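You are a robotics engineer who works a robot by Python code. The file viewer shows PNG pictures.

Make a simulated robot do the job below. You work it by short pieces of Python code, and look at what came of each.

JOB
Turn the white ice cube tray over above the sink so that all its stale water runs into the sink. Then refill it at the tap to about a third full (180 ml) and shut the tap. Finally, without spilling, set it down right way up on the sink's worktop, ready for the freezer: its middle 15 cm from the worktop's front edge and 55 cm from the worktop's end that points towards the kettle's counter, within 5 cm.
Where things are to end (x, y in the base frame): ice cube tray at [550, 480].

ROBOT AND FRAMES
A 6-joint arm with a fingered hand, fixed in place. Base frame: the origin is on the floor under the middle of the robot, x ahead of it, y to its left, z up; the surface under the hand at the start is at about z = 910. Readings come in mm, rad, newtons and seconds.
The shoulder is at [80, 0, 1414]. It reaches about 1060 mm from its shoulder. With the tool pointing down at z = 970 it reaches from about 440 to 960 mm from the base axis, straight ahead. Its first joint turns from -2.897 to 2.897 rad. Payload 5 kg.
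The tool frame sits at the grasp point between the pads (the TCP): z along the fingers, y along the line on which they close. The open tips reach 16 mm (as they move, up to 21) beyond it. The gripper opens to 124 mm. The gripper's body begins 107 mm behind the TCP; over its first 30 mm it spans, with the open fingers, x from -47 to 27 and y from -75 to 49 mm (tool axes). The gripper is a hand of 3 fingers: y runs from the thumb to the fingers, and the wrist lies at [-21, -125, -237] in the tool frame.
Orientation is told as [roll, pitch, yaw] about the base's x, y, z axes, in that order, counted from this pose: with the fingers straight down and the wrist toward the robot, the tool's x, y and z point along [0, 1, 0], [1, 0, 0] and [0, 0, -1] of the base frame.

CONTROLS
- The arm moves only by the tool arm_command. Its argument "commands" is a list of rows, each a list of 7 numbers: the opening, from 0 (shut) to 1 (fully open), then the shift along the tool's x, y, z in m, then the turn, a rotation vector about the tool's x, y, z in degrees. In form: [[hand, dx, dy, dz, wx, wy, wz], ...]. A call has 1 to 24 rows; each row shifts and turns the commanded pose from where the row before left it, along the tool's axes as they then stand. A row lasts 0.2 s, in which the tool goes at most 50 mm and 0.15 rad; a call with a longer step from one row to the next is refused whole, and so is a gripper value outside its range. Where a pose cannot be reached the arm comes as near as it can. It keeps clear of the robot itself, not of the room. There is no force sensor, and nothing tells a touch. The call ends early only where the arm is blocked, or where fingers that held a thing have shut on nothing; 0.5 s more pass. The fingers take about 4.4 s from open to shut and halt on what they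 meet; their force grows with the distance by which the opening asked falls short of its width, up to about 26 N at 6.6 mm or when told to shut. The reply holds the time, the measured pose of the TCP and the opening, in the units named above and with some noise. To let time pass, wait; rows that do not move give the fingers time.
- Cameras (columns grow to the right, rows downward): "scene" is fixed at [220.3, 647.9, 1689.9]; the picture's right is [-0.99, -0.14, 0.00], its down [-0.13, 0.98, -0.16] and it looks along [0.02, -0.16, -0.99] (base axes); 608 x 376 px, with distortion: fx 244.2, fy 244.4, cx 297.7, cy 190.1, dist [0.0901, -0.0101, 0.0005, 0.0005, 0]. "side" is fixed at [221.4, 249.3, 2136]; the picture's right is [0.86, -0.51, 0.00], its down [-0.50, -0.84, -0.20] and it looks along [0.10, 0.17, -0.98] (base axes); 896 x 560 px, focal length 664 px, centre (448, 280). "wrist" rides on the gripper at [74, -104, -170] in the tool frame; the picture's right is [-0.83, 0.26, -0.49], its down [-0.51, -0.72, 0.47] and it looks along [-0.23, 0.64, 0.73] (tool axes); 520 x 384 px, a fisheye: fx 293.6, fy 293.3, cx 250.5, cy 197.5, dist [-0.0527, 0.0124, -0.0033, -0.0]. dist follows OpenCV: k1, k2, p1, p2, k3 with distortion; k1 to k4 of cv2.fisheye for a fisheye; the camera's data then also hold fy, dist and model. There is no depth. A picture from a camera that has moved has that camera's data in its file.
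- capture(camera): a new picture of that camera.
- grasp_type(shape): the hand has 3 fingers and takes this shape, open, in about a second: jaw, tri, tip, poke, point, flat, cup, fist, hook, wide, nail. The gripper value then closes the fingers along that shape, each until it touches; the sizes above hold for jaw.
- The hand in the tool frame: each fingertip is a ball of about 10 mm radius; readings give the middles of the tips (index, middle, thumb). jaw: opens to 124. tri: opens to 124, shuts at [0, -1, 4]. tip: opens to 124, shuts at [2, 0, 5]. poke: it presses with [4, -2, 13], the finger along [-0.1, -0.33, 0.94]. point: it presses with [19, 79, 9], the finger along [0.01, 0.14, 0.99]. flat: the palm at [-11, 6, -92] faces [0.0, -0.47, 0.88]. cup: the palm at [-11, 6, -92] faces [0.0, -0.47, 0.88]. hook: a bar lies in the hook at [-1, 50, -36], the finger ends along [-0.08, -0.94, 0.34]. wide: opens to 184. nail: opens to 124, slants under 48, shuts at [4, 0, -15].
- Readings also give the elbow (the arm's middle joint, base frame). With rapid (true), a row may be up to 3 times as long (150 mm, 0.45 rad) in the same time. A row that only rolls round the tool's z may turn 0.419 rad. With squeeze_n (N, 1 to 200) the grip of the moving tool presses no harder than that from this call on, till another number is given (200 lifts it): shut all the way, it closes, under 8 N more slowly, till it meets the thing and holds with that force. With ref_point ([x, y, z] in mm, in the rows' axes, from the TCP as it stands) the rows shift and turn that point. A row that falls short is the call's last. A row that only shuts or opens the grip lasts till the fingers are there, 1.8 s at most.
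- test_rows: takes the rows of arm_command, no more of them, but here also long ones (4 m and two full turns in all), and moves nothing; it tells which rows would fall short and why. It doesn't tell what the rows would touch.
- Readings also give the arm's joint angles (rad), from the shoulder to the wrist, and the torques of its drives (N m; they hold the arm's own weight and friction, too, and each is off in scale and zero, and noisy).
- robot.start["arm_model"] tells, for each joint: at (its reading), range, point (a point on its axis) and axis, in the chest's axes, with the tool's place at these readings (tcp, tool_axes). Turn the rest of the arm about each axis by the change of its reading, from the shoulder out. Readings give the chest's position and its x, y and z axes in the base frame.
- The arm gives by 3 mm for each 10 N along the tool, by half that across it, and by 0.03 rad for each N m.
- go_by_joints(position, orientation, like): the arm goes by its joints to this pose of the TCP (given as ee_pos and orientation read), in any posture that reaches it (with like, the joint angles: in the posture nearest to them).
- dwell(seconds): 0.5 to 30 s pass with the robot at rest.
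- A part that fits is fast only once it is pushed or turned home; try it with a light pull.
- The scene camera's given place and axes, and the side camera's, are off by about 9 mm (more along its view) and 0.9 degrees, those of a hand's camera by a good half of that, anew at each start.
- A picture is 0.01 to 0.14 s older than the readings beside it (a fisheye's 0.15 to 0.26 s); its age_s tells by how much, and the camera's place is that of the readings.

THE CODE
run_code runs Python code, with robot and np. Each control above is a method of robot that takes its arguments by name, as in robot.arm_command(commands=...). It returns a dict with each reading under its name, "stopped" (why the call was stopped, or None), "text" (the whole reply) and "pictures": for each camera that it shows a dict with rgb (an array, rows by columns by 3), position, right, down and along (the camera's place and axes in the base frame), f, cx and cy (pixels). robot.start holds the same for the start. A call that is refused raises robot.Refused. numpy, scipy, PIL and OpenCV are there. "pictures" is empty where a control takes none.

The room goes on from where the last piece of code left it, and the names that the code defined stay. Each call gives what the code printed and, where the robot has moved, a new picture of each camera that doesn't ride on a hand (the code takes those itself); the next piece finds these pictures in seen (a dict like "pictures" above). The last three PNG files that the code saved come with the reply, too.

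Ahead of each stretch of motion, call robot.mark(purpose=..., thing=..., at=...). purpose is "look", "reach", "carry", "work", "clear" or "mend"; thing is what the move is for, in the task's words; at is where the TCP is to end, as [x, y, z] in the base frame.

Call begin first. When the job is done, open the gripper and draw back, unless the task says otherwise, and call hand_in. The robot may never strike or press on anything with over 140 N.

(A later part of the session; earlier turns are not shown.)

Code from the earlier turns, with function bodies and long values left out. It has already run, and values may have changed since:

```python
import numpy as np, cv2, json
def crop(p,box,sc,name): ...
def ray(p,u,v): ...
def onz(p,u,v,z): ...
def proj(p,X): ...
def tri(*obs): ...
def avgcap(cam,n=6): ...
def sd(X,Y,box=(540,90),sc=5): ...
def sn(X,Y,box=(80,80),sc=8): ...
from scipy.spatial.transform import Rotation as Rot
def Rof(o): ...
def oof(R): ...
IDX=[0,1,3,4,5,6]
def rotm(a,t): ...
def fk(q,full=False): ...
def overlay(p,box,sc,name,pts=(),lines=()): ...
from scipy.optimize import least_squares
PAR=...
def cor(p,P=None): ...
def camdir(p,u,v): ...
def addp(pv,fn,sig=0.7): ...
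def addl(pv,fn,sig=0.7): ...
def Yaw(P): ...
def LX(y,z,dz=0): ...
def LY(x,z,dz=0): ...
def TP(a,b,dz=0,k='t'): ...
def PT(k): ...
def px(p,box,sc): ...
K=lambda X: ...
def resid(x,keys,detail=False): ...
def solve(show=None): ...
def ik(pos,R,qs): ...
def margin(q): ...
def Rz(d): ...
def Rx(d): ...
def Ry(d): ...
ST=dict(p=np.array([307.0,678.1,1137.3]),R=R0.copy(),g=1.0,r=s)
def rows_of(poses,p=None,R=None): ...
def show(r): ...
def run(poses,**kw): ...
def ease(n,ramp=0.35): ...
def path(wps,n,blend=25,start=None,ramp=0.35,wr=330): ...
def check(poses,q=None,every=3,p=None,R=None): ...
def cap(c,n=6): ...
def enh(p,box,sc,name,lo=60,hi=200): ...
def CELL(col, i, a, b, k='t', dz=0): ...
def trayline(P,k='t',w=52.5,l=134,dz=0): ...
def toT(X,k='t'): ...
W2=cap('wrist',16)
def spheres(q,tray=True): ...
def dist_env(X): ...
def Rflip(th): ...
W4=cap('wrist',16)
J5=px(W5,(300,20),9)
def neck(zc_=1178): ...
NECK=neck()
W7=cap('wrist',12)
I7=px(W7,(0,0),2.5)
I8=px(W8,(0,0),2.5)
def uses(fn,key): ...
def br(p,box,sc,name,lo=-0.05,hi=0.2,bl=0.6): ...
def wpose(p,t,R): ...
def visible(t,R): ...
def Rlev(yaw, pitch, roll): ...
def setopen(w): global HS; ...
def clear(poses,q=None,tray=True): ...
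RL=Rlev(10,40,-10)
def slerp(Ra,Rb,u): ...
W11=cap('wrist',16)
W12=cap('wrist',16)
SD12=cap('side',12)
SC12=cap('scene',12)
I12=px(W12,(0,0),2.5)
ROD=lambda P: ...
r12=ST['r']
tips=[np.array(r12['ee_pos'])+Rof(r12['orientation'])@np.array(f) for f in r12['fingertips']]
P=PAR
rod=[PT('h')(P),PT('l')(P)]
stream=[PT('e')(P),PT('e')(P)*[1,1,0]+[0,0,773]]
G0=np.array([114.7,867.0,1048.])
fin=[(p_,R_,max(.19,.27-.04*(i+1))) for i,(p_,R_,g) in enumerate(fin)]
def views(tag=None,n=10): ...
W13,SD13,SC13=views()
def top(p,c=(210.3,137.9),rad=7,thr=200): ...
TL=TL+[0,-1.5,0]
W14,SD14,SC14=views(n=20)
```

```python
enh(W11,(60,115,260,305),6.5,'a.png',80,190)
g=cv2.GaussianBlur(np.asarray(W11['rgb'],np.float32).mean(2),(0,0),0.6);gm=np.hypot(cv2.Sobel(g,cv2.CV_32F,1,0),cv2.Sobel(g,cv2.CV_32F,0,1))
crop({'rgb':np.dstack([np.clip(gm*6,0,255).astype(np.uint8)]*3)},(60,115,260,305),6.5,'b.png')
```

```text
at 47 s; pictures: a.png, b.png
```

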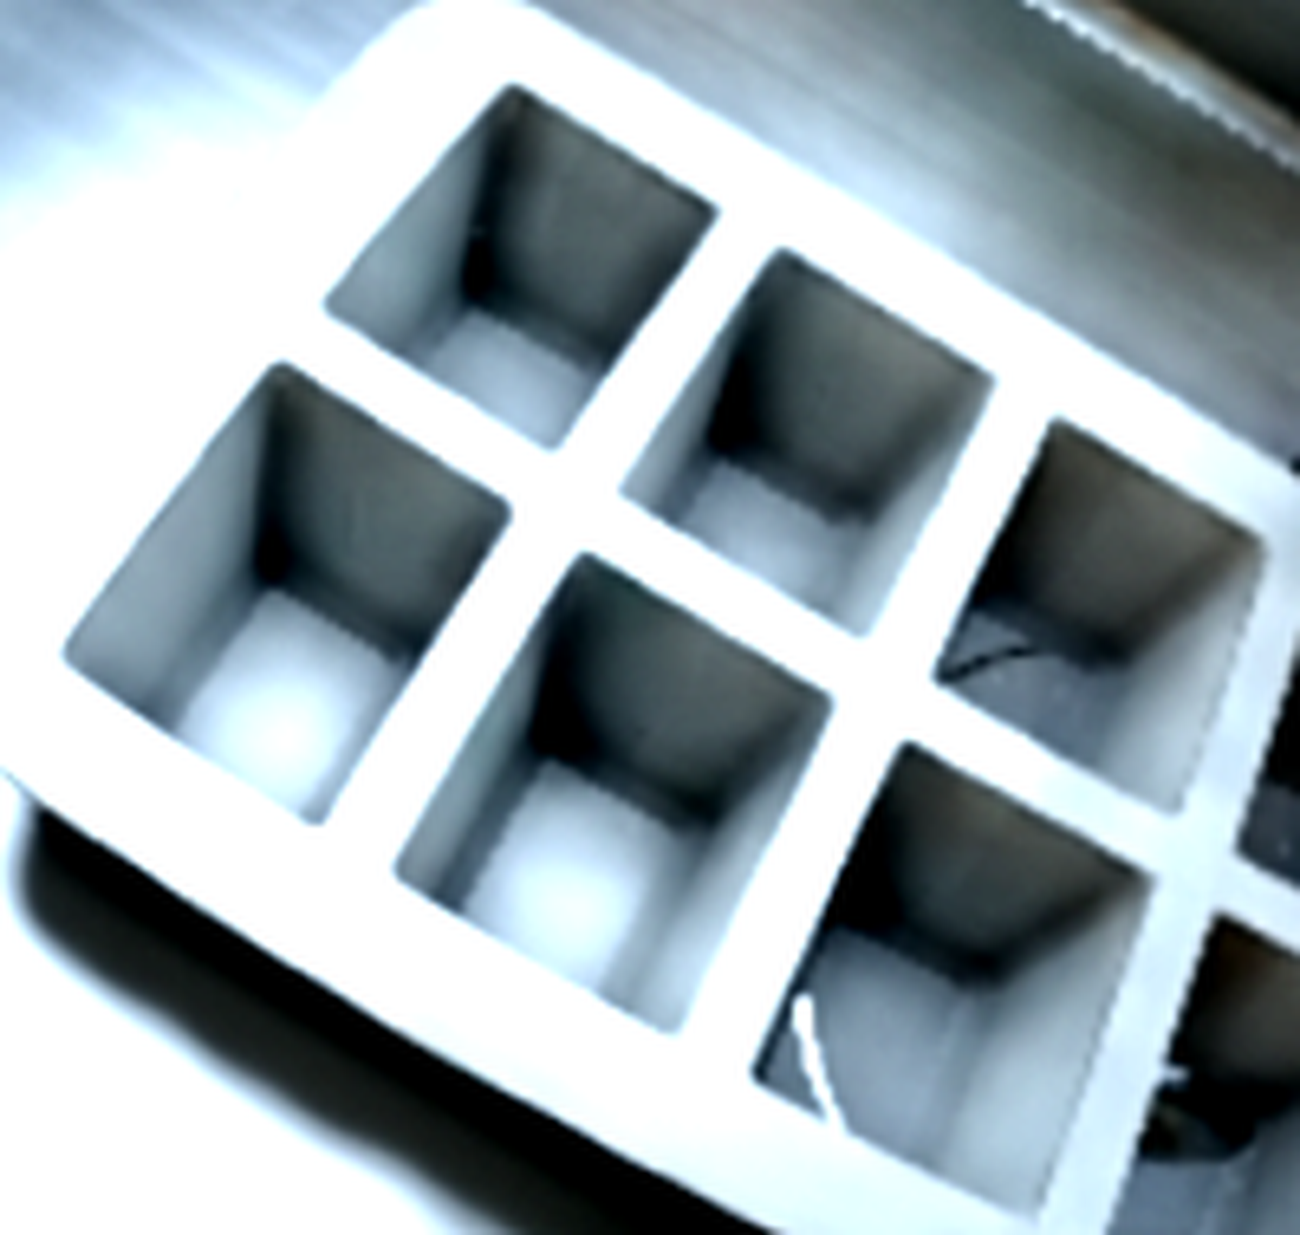

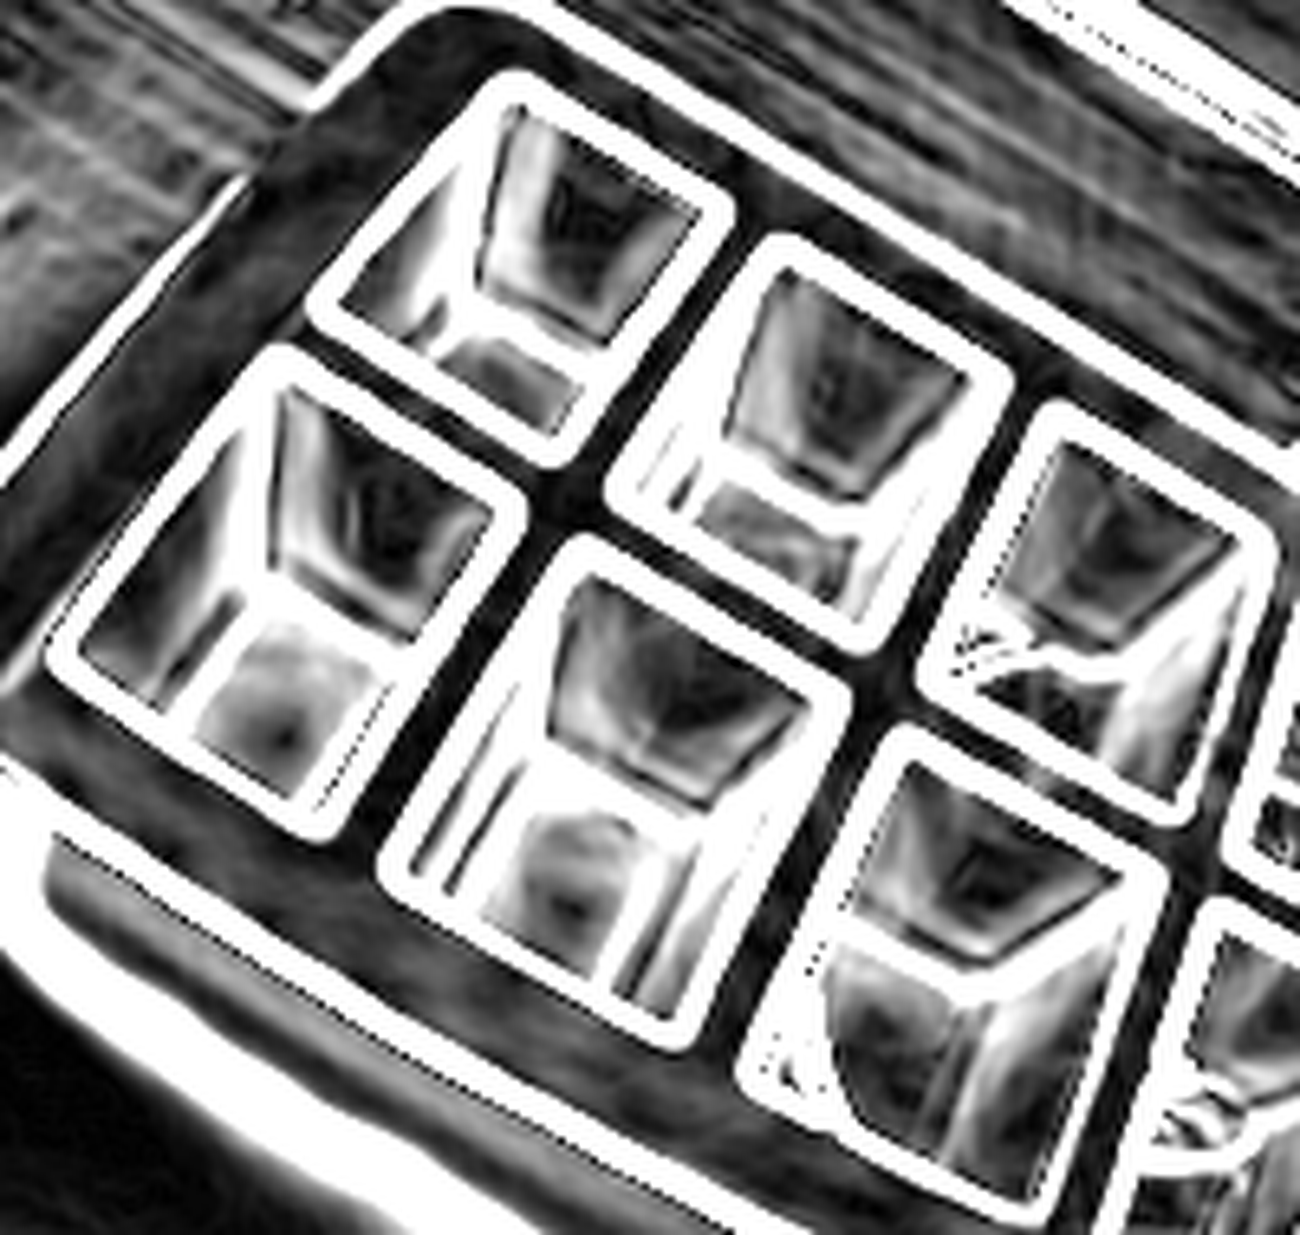

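```python
L11=px(W11,(60,115),6.5)
tops=[((514,80),(1,0,1,1)),((722,208),(1,0,1,0)),((319,305),(1,0,0,1)),((554,455),(1,0,0,0)),((280,357),(-1,0,0,1)),((517,507),(-1,0,0,0)),((58,657),(-1,0,1,1)),((319,831),(-1,0,1,0)),
((780,244),(1,1,1,1)),((1000,379),(1,1,1,0)),((615,493),(1,1,0,1)),((864,643),(1,1,0,0)),((583,547),(-1,1,0,1)),((838,696),(-1,1,0,0)),((388,877),(-1,1,1,1)),((679,1041),(-1,1,1,0)),
((1055,413),(1,2,1,1)),((1270,540),(1,2,1,0)),((930,683),(1,2,0,1)),((906,737),(-1,2,0,1)),((1158,876),(-1,2,0,0)),((748,1081),(-1,2,1,1))]
bots=[((476,307),(1,0,1,1)),((273,587),(-1,0,0,1)),((722,457),(1,1,1,1)),((549,758),(-1,1,0,1)),((692,838),(-1,1,0,0)),((838,926),(-1,2,0,1)),((966,996),(-1,2,0,0)),((843,531),(1,1,1,0))]
TW,TLn,DV=PAR['tw'],PAR['tl'],PAR['dv'];PIT=(2*TLn+2*DV)/7
def cpt(col,i,a,b,iw=0,il=0,D=0):
    return np.array([col*((TW-iw) if a else (DV+iw)),TLn-i*PIT-(il if b else PIT-2*DV-il),-D])
q11=cor(W11)
def f(x):
    R=Rot.from_rotvec(np.radians(x[3:6])).as_matrix()@Rz(90)
    X=[x[:3]+R@cpt(*c) for uv,c in tops]+[x[:3]+R@cpt(*c,x[6],x[7],x[8]) for uv,c in bots]
    return (proj(q11,np.array(X))-np.array([L11(*uv)[1:] for uv,c in tops+bots])).ravel()
so=least_squares(f,[54,662,773,0,0,0,5,5,29]);print(so.x.round(2),np.sqrt(np.diag(np.linalg.inv(so.jac.T@so.jac))).round(2)*np.std(so.fun),np.std(so.fun))
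so2=least_squares(lambda x:f(np.r_[x[:7],x[6],x[7]]),[54,662,773,0,0,0,5,29]);print(so2.x.round(2),np.std(so2.fun))
so3=least_squares(lambda x:f(np.r_[x[:6],x[6]*37.2/2,x[6]*27.9/2,x[7]]),[54,662,773,0,0,0,.2,29]);print(so3.x.round(2),np.std(so3.fun))
enh(W14,(0,0,145,90),8,'a.png',50,170);enh(SD14,(205,240,325,345),10,'b.png',70,230)
```

```text
[ 55.16 659.08 775.5    0.22  -0.43   0.09   6.8    5.79  29.61] [0.05567256 0.18690073 0.32608213 0.23064346 0.15508784 0.07953223 0.39368452 0.11929834 0.6680707 ] 0.3976611331532425
[ 55.17 658.86 775.85  -0.01  -0.43   0.09   5.77  31.07] 0.4214155225740594
[ 55.16 659.28 775.19   0.44  -0.44   0.08   0.41  28.33] 0.4186344240605835
at 47 s; pictures: a.png, b.png
```

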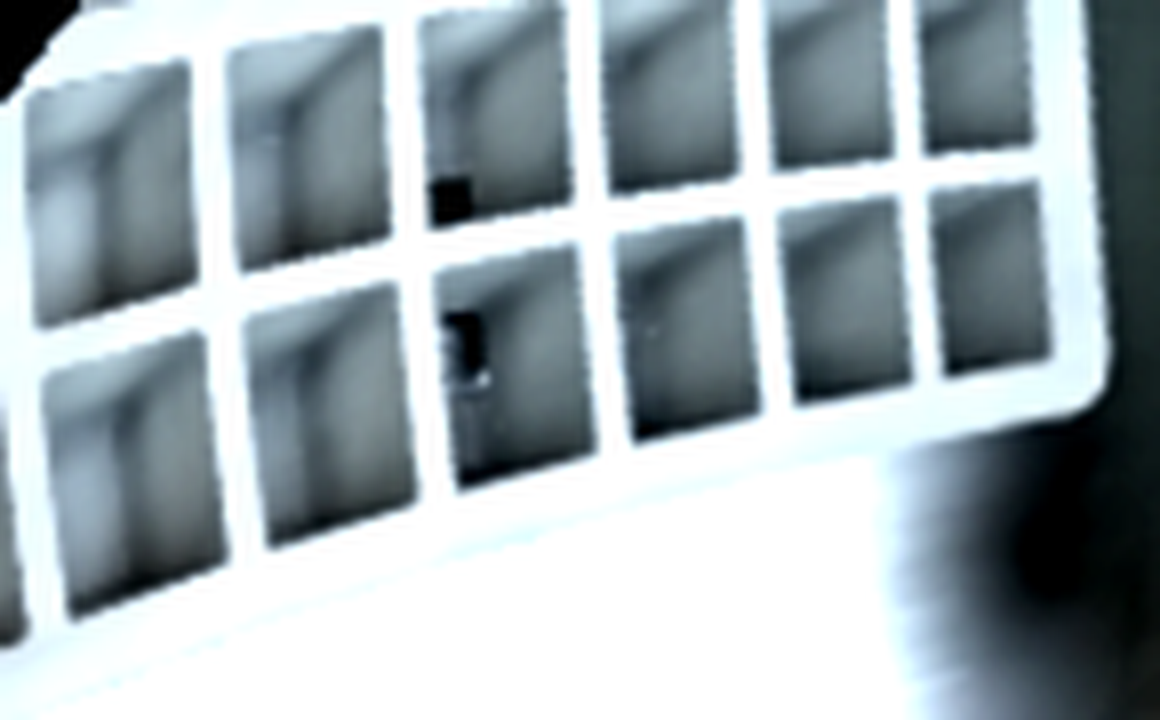

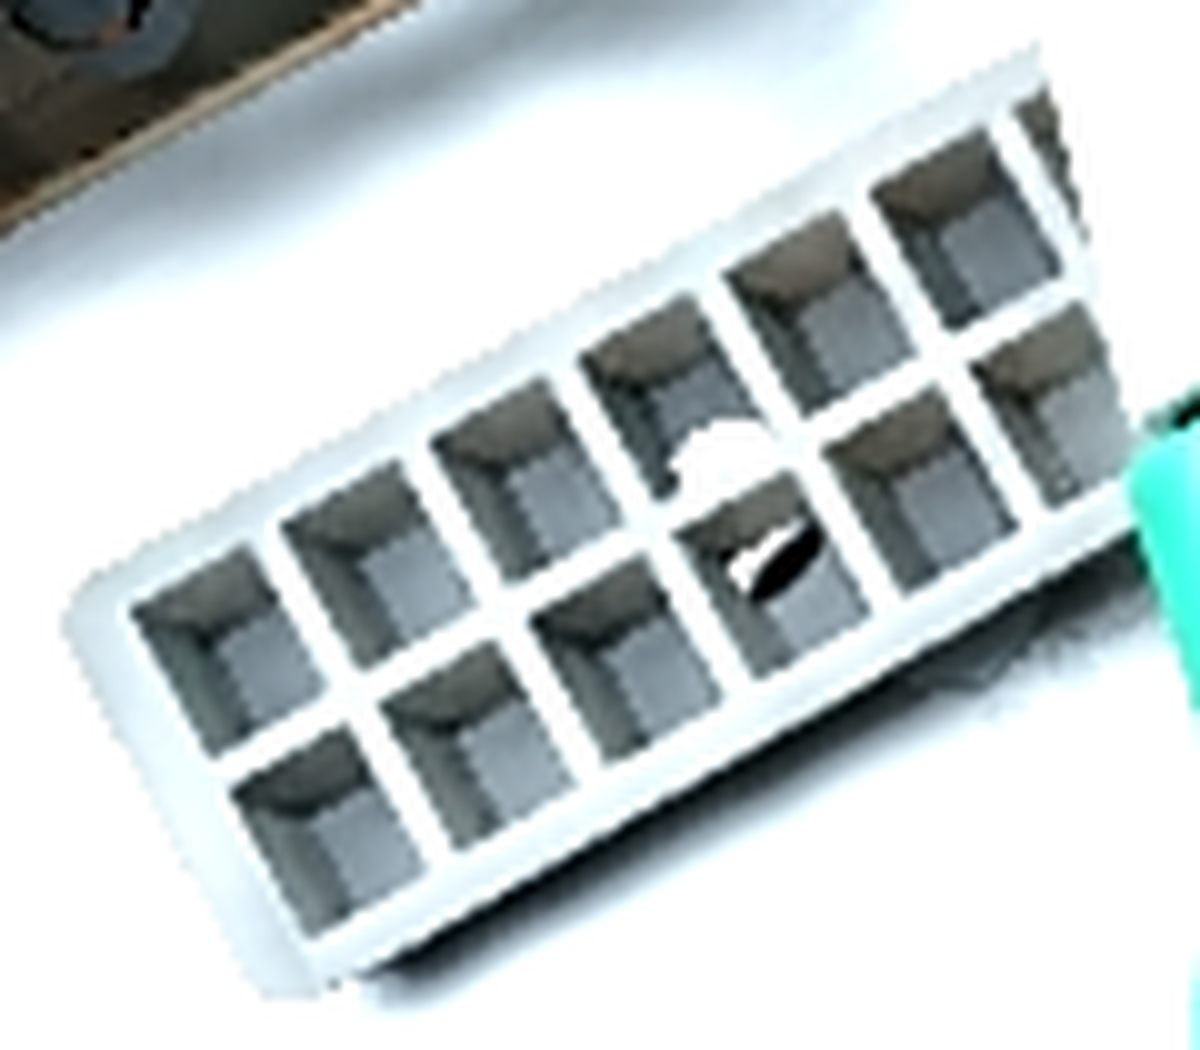

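```python
from scipy.ndimage import map_coordinates
from scipy.optimize import minimize
DEP,IW,IL=30.0,6.5,5.8
def rays(p,uv):
    fx=p['f']; fy=p.get('fy',fx);Km=np.array([[fx,0,p['cx']],[0,fy,p['cy']],[0,0,1.]]);pt=uv.reshape(-1,1,2).astype(float)
    if p.get('model')=='fisheye': xy=cv2.fisheye.undistortPoints(pt,Km,np.array(p['dist'],float))[:,0]
    elif p.get('model')=='radial': xy=cv2.undistortPoints(pt,Km,np.array(p['dist'],float))[:,0]
    else: xy=(uv-[p['cx'],p['cy']])/fx
    return xy[:,:1]*p['right']+xy[:,1:]*p['down']+p['along']
def tpose(x): return np.array(x[:3]),Rz(x[3])@Rx(x[4])@Ry(x[5])
def fit_tray(p,x0,cl,nfree=4):
    q=cor(p);g=np.log(np.asarray(p['rgb'],float).mean(2)+5);E_=[];N_=[]
    for col,i in cl:
        c=[cpt(col,i,a,b) for a,b in [(0,0),(0,1),(1,1),(1,0)]];m=np.mean(c,0)
        for k in range(4):
            a,b=c[k],c[(k+1)%4];n=(a+b)/2-m;n/=np.linalg.norm(n)
            for u in np.linspace(.12,.88,12): E_.append(a+u*(b-a));N_.append(n)
    E_=np.array(E_);N_=np.array(N_);t,R=tpose(x0);uv=proj(q,t+E_@R.T);ok=(uv[:,0]>4)&(uv[:,1]>4)&(uv.sum(1)>22);E_=E_[ok];N_=N_[ok]
    x=np.array(x0,float);mm=np.linalg.norm(t-q['position'])/p['f']
    for sg,h in ((1.2,1.3*mm),(0.6,0.6*mm)):
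        gb=cv2.GaussianBlur(g,(0,0),sg)
        def cost(d):
            xx=x.copy();xx[:nfree]+=d;t,R=tpose(xx);a=proj(q,t+(E_+h*N_)@R.T)-.5;b=proj(q,t+(E_-h*N_)@R.T)-.5
            return -np.mean(map_coordinates(gb,a.T[::-1],order=1,mode='nearest')-map_coordinates(gb,b.T[::-1],order=1,mode='nearest'))
        so=minimize(cost,np.zeros(nfree),method='Nelder-Mead',options=dict(initial_simplex=np.vstack([np.zeros(nfree),np.diag([1,1,2,.4,.5,.5][:nfree])]),xatol=.01,fatol=1e-6));x[:nfree]+=so.x
    return x
def hits(p,x,cl,edge=1.2):
    q=cor(p);t,R=tpose(x);uv=proj(q,t+np.array([[a*45,b,0] for a in(-1,1) for b in np.linspace(-122,122,9)])@R.T)
    Hh,Ww=p['rgb'].shape[:2];lo=np.maximum(uv.min(0).astype(int),1);hi=np.minimum(uv.max(0).astype(int)+1,[Ww-1,Hh-1])
    vv,uu=np.mgrid[lo[1]:hi[1],lo[0]:hi[0]];U=np.c_[uu.ravel(),vv.ravel()];U=U[U.sum(1)>20]
    d=rays(q,U+.5)@R;o=R.T@(q['position']-t);sl=d[:,:2]/-d[:,2:];P0_=o[:2]+sl*o[2]
    col=np.sign(P0_[:,0]);i=np.floor((TLn+DV-P0_[:,1])/PIT).astype(int);c=np.c_[col*(TW+DV)/2,TLn+DV-(i+.5)*PIT];rel=P0_-c;half=np.array([(TW-DV)/2,PIT/2-DV])
    mm=np.linalg.norm(o)/p['f'];ok=(np.abs(rel)<half-edge*mm).all(1)&np.array([(a,b) in cl for a,b in zip(col,i)])
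    k=np.array([IW,IL])/DEP;dep=np.full(len(U),99.)
    for ax in (0,1):
        for sgn in (1,-1):
            den=sgn*sl[:,ax]+k[ax];dd=np.where(den>1e-6,(half[ax]-sgn*rel[:,ax])/np.maximum(den,1e-6),99);dep=np.minimum(dep,dd)
    dd=np.minimum(dep,DEP);X=np.c_[P0_+sl*dd[:,None],-dd]
    return U[ok],DEP-dep[ok],X[ok],np.c_[col,i][ok]
def samp(p,uv): 
    im=np.asarray(p.get('flt',p['rgb']),float);return np.stack([map_coordinates(im[...,c],uv.T[::-1],order=1,mode='nearest') for c in range(3)],1)
def gauge(p,x,pr,xr,cl,plot=None,pr_=True):
    U,h,X,ci=hits(p,x,cl);t,R=tpose(xr);ur=proj(cor(pr),t+X@R.T)-.5;ok=(ur>1).all(1)&(h>-8)
    D_=(np.log(samp(p,U)+1)-np.log(samp(pr,ur)+1))[ok];h=h[ok];v=D_[:,2]-D_[:,0];best=[]
    for L in np.arange(-2,26,.1):
        m=1/(1+np.exp((h-L)/.7));w_=np.exp(-((h-L)/9)**2/2)*0+1;A_=np.c_[m,np.ones(len(h))];c=np.linalg.lstsq(A_,v,rcond=None)[0];best.append((np.mean((A_@c-v)**2),L,c[0]))
    e,L,a=min(best)
    if pr_:
        print(p['cam'],'level %.1f step %.3f rms %.3f n %d'%(L,a,e**.5,len(h)))
        bins=np.arange(-4,22,1.5);print('  tint',[int(1000*np.mean(v[abs(h-b)<.75])) if (abs(h-b)<.75).any() else None for b in bins]);print('  lum ',[int(1000*np.mean(D_[abs(h-b)<.75,1])) if (abs(h-b)<.75).any() else None for b in bins])
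    return L,a,h,D_,ci[ok]
print('bins',np.arange(-4,22,1.5))
CLh=[(c,i) for c in(-1,1) for i in (0,1,2)]
x4=fit_tray(W4,[55,548,1017,95,0,0],CLh,6);x7=fit_tray(W7,[54,610,901,93,0,0],CLh,6);print(x4,x7)
_=gauge(W4,x4,W7,x7,CLh)
CLw=[(c,i) for c in(-1,1) for i in (0,1,2,4,5)];CLs=[(c,i) for c in(-1,1) for i in (0,1,2,4)]+[(1,5)]
xw=fit_tray(W14,[54,661,773,90,0,0],CLw);xs=fit_tray(SD14,[54,661,773,90,0,0],CLs);print(xw,xs)
CLc=[(c,i) for c in(-1,1) for i in (1,2,4,5)];xc=fit_tray(SC14,[54,661,773,90,0,0],CLc);print(xc)
_=gauge(W13,fit_tray(W13,xw,CLw),W14,xw,CLw);_=gauge(SD13,xs,SD14,xs,CLs)
def cellov(p,x,cl,box,sc,name,lev=(0,),lo=50,hi=200):
    t,R=tpose(x);Ls=[]
    for col,i in cl:
        for L in (DEP,)+tuple(lev):
            u=1-L/DEP;Ls.append([t+R@cpt(col,i,a,b,IW*u,IL*u,DEP*u) for a,b in [(0,0),(0,1),(1,1),(1,0),(0,0)]])
    q=cor(p);q['rgb']=np.clip((np.asarray(p['rgb'],float)-lo)/(hi-lo)*255,0,255).astype(np.uint8);overlay(q,box,sc,name,lines=Ls)
cellov(W14,xw,CLw,(0,0,145,90),8,'a.png',hi=170);cellov(SD14,xs,CLs,(205,240,325,345),10,'b.png',lo=70,hi=230)
```

```text
bins [-4.  -2.5 -1.   0.5  2.   3.5  5.   6.5  8.   9.5 11.  12.5 14.  15.5 17.  18.5 20.  21.5]
[  57.67000737  548.5108367  1018.2679805    94.60615744   -0.06087144    0.03933405] [ 55.27177162 610.39867542 903.29809979  93.15783065  -0.44856941   0.7543146 ]
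wrist level 10.4 step 0.019 rms 0.016 n 10697
  tint [24, 24, 24, 23, 26, 30, 29, 28, 24, 19, 14, 10, 9, 9, 8, 8, 7, 6]
  lum  [25, 14, 14, 56, 76, 66, 61, 54, 41, 22, 17, 14, 14, 15, 15, 17, 19, 21]
[ 56.6572841  659.82284698 774.58009932  90.08799267   0.           0.        ] [ 57.61010254 659.42074631 778.94037774  90.15672045   0.           0.        ]
[ 55.42007064 661.76459951 774.27566212  90.08784024   0.           0.        ]
wrist level 5.7 step 0.000 rms 0.007 n 3362
  tint [1, -1, 1, 1, 0, 0, 0, 0, 0, 0, 0, 0, 0, 0, 0, 0, 1, 0]
  lum  [-7, -7, -8, -2, -10, -11, -13, -14, -14, -16, -12, -14, -12, -13, -12, -11, -11, -8]
side level 11.7 step 0.001 rms 0.006 n 1111
  tint [0, -1, 0, 0, 0, 0, 0, 0, 0, 1, 0, 0, 0, -1, 0, -1, 0, 0]
  lum  [8, 7, 7, 3, 1, -1, -2, 0, -2, 2, -1, 0, 0, 0, 0, 1, 0, 1]
at 47 s; pictures: a.png, b.png
```

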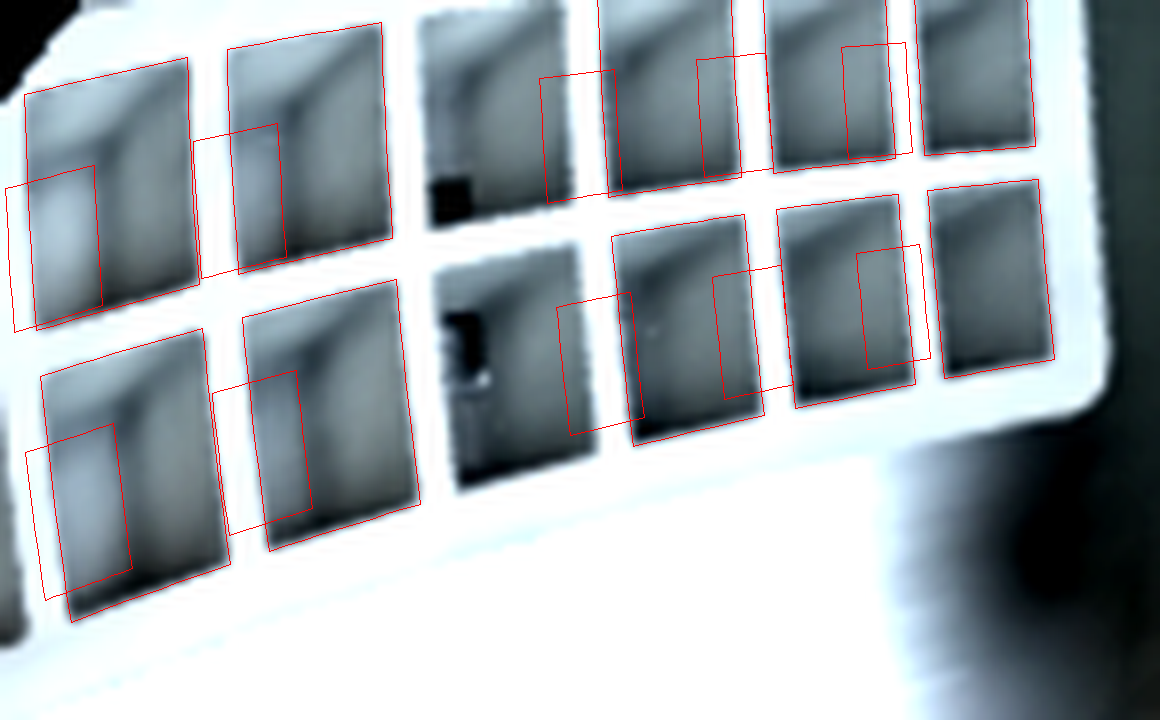

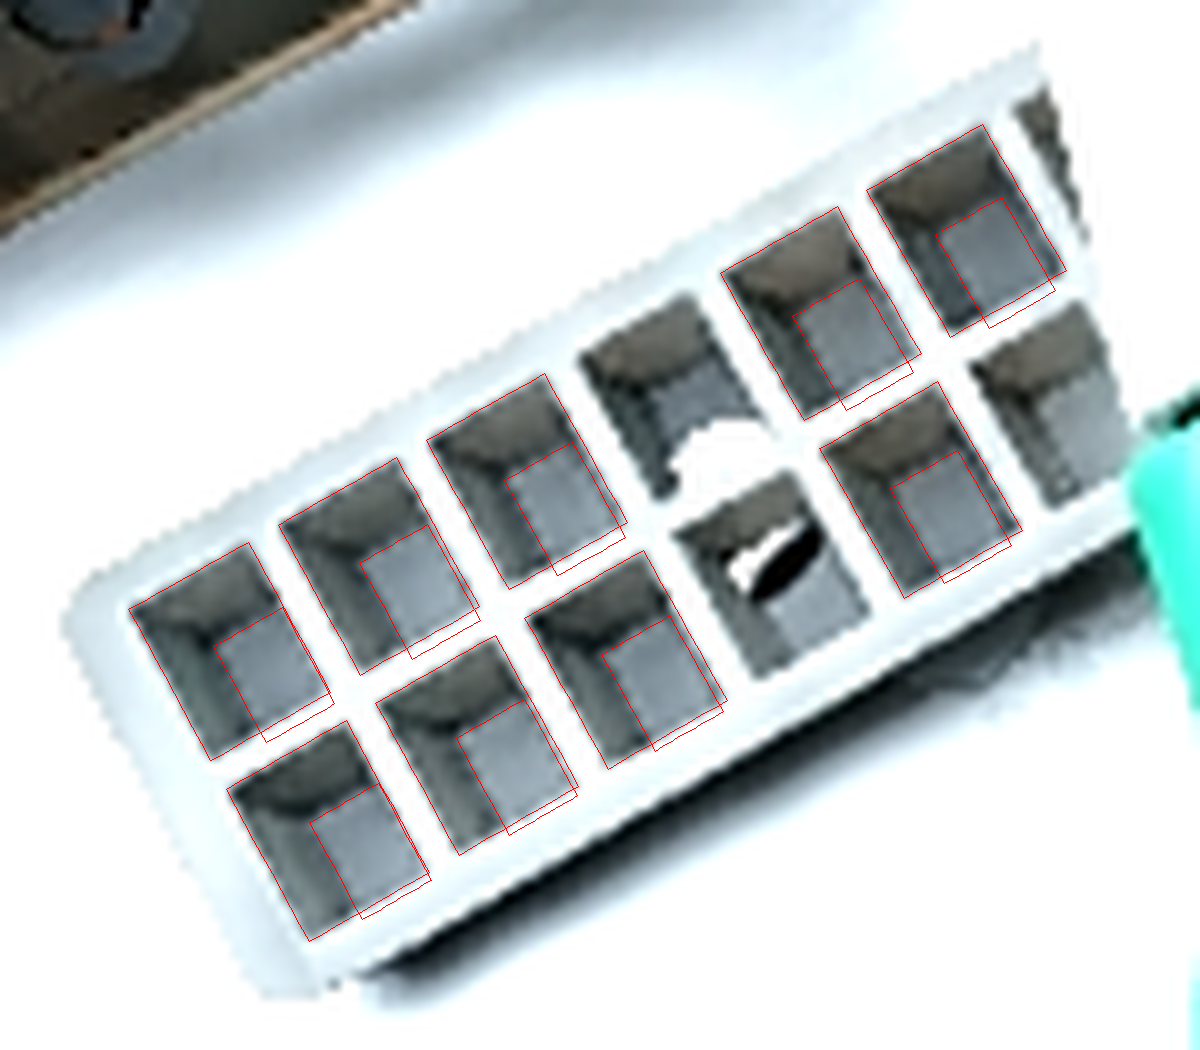

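```python
def prof(p,x,cl):
    U,h,X,ci=hits(p,x,cl);I=np.log(samp(p,U)+1);bins=np.arange(-3,16,1.)
    wall=np.abs(np.abs(np.abs(X[:,0])-(TW+DV)/2)-((TW-DV)/2+X[:,2]*IW/DEP))<.01
    for nm,m in (('Wwall',wall|(h<0)),('Lwall',~wall)):
        print(nm,'tint',[int(1000*np.mean((I[:,2]-I[:,0])[m&(abs(h-b)<.5)])) for b in bins]);print(nm,'lum ',[int(np.mean(np.exp(I[:,1])[m&(abs(h-b)<.5)])) for b in bins])
print(np.arange(-3,16,1.))
x2=fit_tray(W2,[783,450,944.5,15.6,0,0],CLh,6);print(x2)
for nm,p,x in (('W2',W2,x2),('W4',W4,x4),('W7',W7,x7)): print(nm);prof(p,x,[(-1,0),(-1,1)])
cellov(W4,x4,CLh[:2],(60,155,200,280),8,'a.png',lev=(0,5,10),lo=70,hi=220)
cellov(W2,x2,CLh[:2]+CLh[3:5],(60,120,220,280),7,'b.png',lev=(5,),lo=50,hi=180)
```

```text
[-3. -2. -1.  0.  1.  2.  3.  4.  5.  6.  7.  8.  9. 10. 11. 12. 13. 14. 15.]
[783.88584143 450.48814104 944.96262728  15.75545876   0.19290619  -0.36850568]
W2
Wwall tint [134, 135, 138, 138, 139, 138, 142, 143, 144, 146, 143, 136, 122, 102, 92, 84, 84, 76, 80]
Wwall lum  [96, 95, 95, 93, 95, 94, 95, 94, 95, 99, 103, 108, 115, 123, 128, 134, 138, 141, 146]
Lwall tint [134, 135, 138, 139, 144, 147, 145, 149, 153, 155, 153, 155, 145, 132, 124, 109, 99, 86, 89]
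Lwall lum  [96, 95, 95, 91, 91, 90, 85, 90, 91, 93, 91, 94, 96, 97, 102, 107, 113, 116, 119]
W4
Wwall tint [161, 161, 160, 158, 154, 156, 155, 153, 153, 153, 147, 140, 129, 121, 112, 105, 101, 102, 100]
Wwall lum  [152, 143, 138, 131, 109, 101, 98, 98, 98, 100, 103, 107, 110, 111, 113, 116, 119, 121, 123]
Lwall tint [161, 161, 160, 161, 167, 167, 167, 168, 167, 166, 163, 160, 157, 152, 146, 138, 138, 131, 128]
Lwall lum  [152, 143, 138, 140, 148, 144, 138, 129, 141, 134, 135, 133, 137, 136, 137, 137, 142, 142, 144]
W7
Wwall tint [135, 134, 131, 127, 124, 120, 110, 107, 106, 102, 101, 98, 97, 93, 93, 89, 89, 86, 85]
Wwall lum  [148, 141, 137, 122, 101, 91, 89, 88, 88, 91, 95, 101, 106, 111, 113, 117, 118, 121, 123]
Lwall tint [135, 134, 131, 130, 135, 130, 130, 130, 126, 126, 128, 124, 126, 122, 124, 121, 122, 119, 118]
Lwall lum  [148, 141, 137, 129, 134, 131, 131, 126, 129, 125, 125, 123, 129, 129, 132, 135, 141, 142, 145]
at 47 s; pictures: a.png, b.png
```

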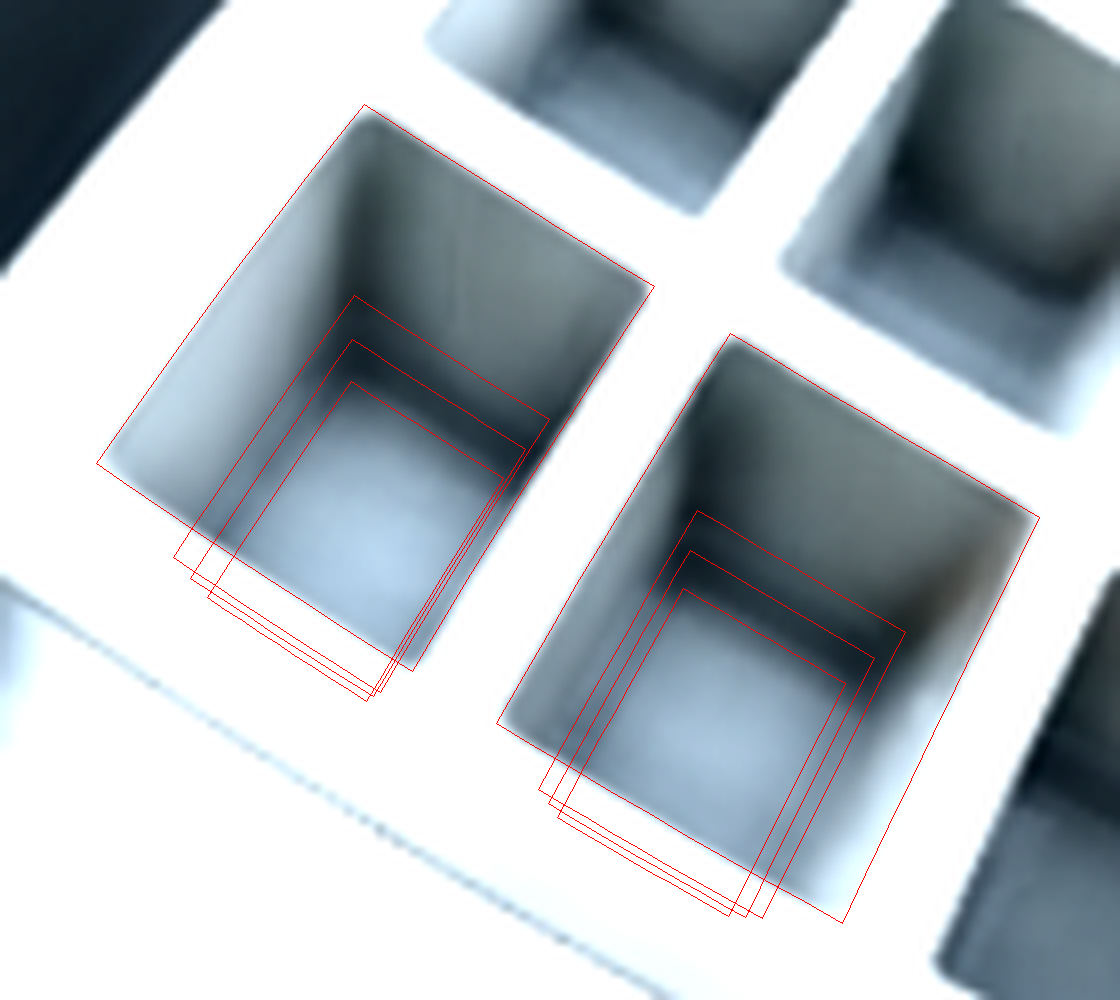

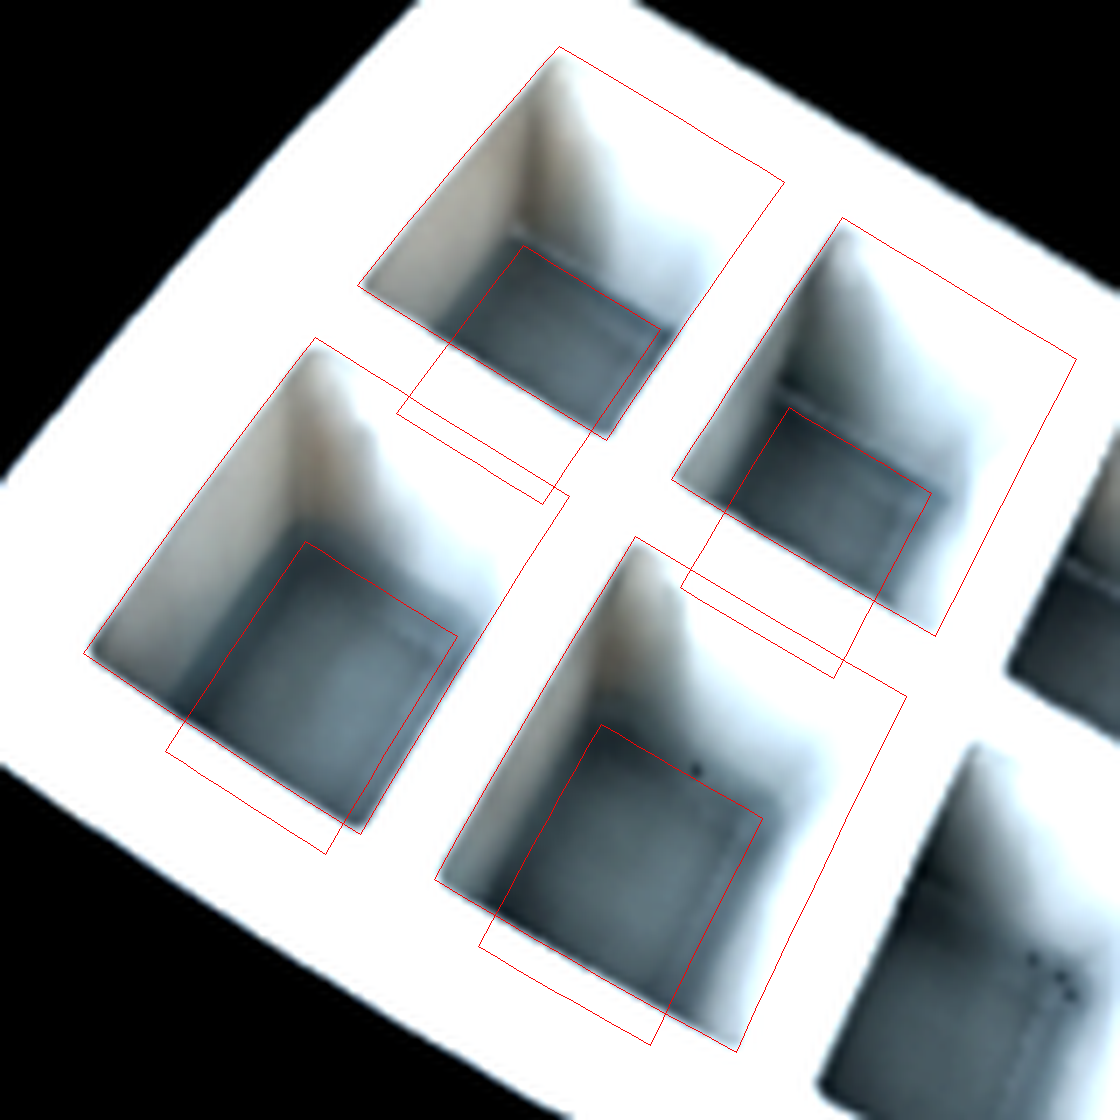

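```python
robot.mark(purpose='work',thing='tap lever',at=[118,859,1051])
r=run(path([(TL+[2.5,-3,0],RL,0)],3,blend=0))
SD15=cap('side',1);W15=cap('wrist',1)
print(top(SD15))
crop(W15,(0,0,400,340),3,'a.png');crop(SD15,(170,105,270,195),9,'b.png')
```

```text
{'time': 47.9, 'stopped': None, 'ee_pos': [116.9, 859.4, 1050.6], 'orientation': [-0.867, 0.131, -2.851], 'width': 4.4, 'fingertips': [[7.9, 12.1, 4.6], [-14.1, 9.8, 6.4], [1.3, -12.7, 2.6]], 'joint angles': [-1.325, 1.054, 0.0, 0.604, 0.897, -1.367, -2.522], 'joint torques': [1.02, 30.49, -0.46, 13.79, 0.74, 0.11, 0.22], 'elbow': [171.7, 370.8, 1239.6]}
err [-0.9  0.3 -0.3] [0.06 0.16 0.2 ]
[ 116.7  867.8 1068. ]
at 48 s; pictures: scene, side, a.png, b.png
```

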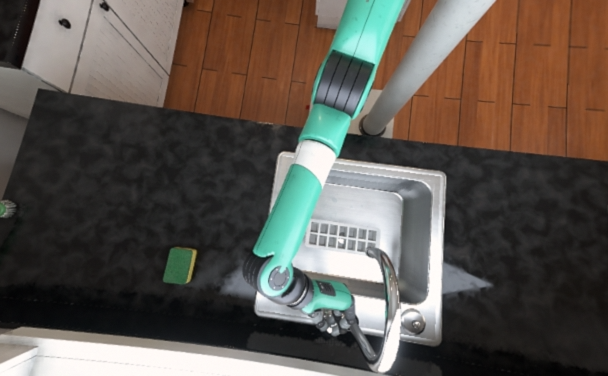

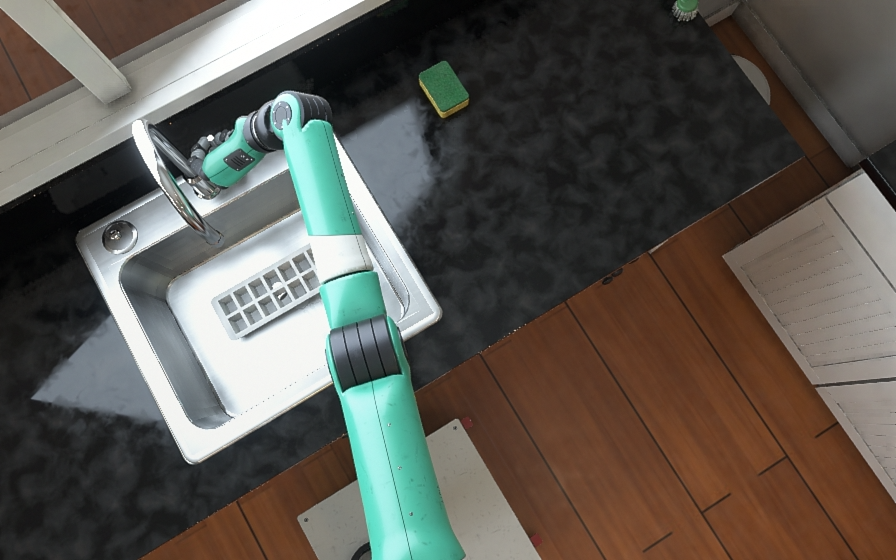

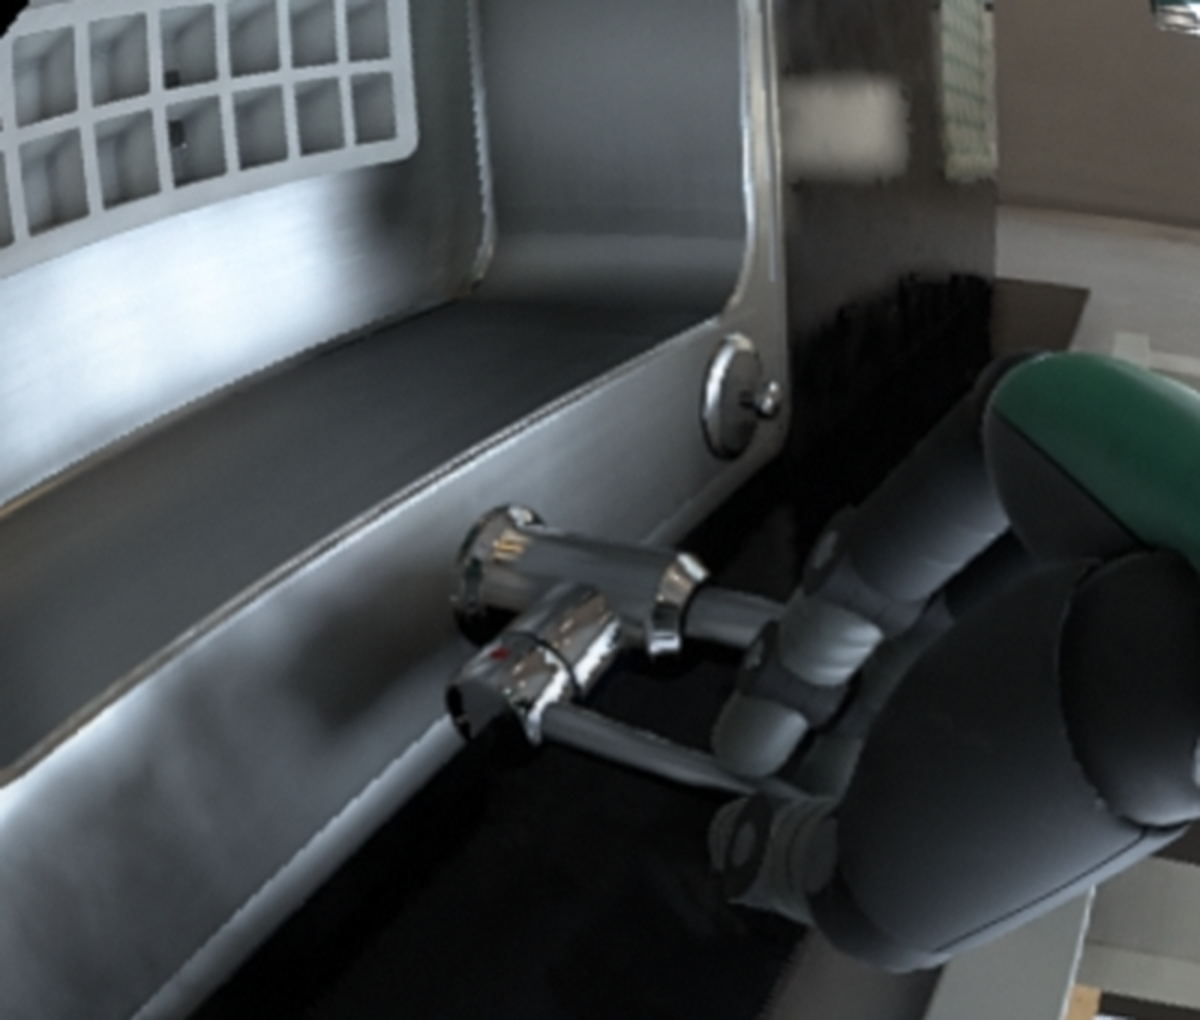

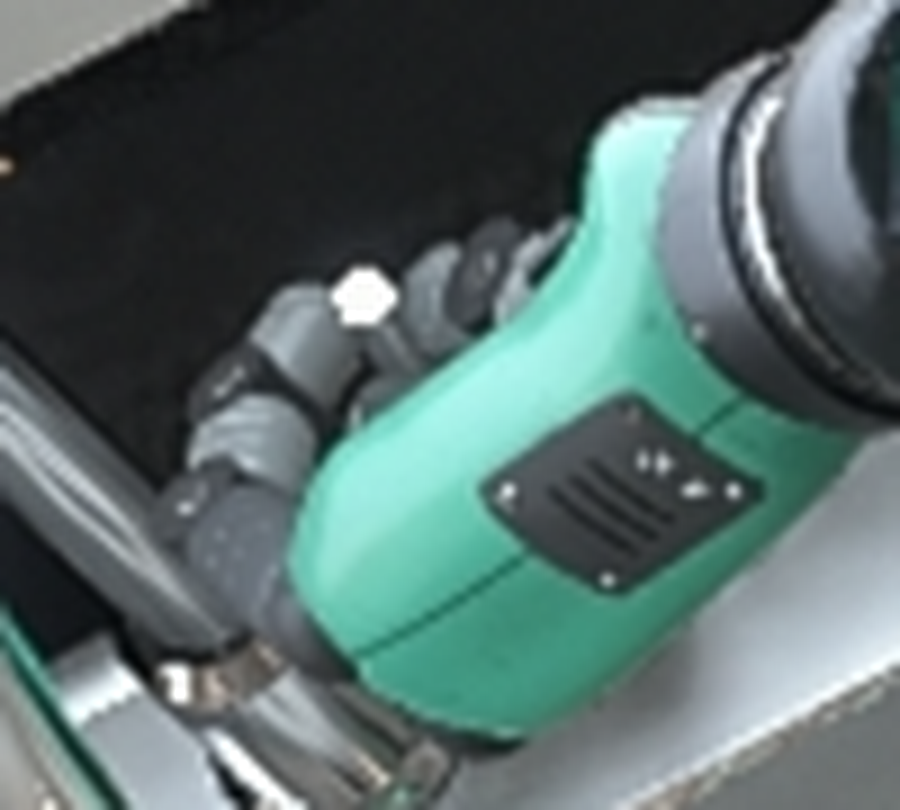

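```python
TAU0=np.array([-0.7,32.0,0,14.5,1.5,0.14,0.10]);SG=np.array([.3,.35,.4,.06,.06,.04])
def force(r,t0=None):
    t0=TAU0 if t0 is None else t0
    t,R,pts,axs=fk(r['joint angles'],True);J=np.array([np.cross(axs[i],(t-pts[i])/1000) for i in IDX])
    d=(np.array(r['joint torques'])-t0)[IDX];A_=J/SG[:,None];F_=np.linalg.lstsq(A_,d/SG,rcond=None)[0]
    return F_.round(1),np.sqrt(np.diag(np.linalg.inv(A_.T@A_))).round(1),(d-J@F_).round(2)
print(force(r))
```

```text
(array([ 2.1, -0.7, -1.8]), array([0.3, 0.4, 0.4]), array([-0.13,  0.11,  0.18, -0.02,  0.01,  0.05]))
at 48 s; pictures: none, as the robot has not moved
```

```python
robot.mark(purpose='work',thing='tap lever',at=[121,862,1051])
r=run(path([(TL+[5.5,0,-0.4],RL,0)],3,blend=0),squeeze_n=16)
SD16=cap('side',1);W16=cap('wrist',1)
print(top(SD16),force(r))
crop(W16,(0,0,400,340),3,'a.png');crop(SD16,(170,105,270,195),9,'b.png')
```

```text
{'time': 48.7, 'stopped': None, 'ee_pos': [118.6, 859.4, 1049.9], 'orientation': [-0.862, 0.127, -2.848], 'width': 5.3, 'fingertips': [[8.9, 11.1, 3.1], [-16.3, 10.1, 5.5], [0.9, -10.9, 2.4]], 'joint angles': [-1.323, 1.07, 0.0, 0.571, 0.901, -1.365, -2.534], 'joint torques': [3.62, 33.88, -0.04, 14.86, 0.44, 2.54, -0.18], 'elbow': [171.8, 371.7, 1247.4]}
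err [-2.2 -2.7 -0.6] [-0.27  0.3   0.33]
[ 116.7  867.8 1068. ] (array([ 5.4,  8.3, -2. ]), array([0.3, 0.4, 0.4]), array([ 0.03,  0.19, -0.57,  0.01,  0.01,  0.01]))
at 49 s; pictures: scene, side, a.png, b.png
```

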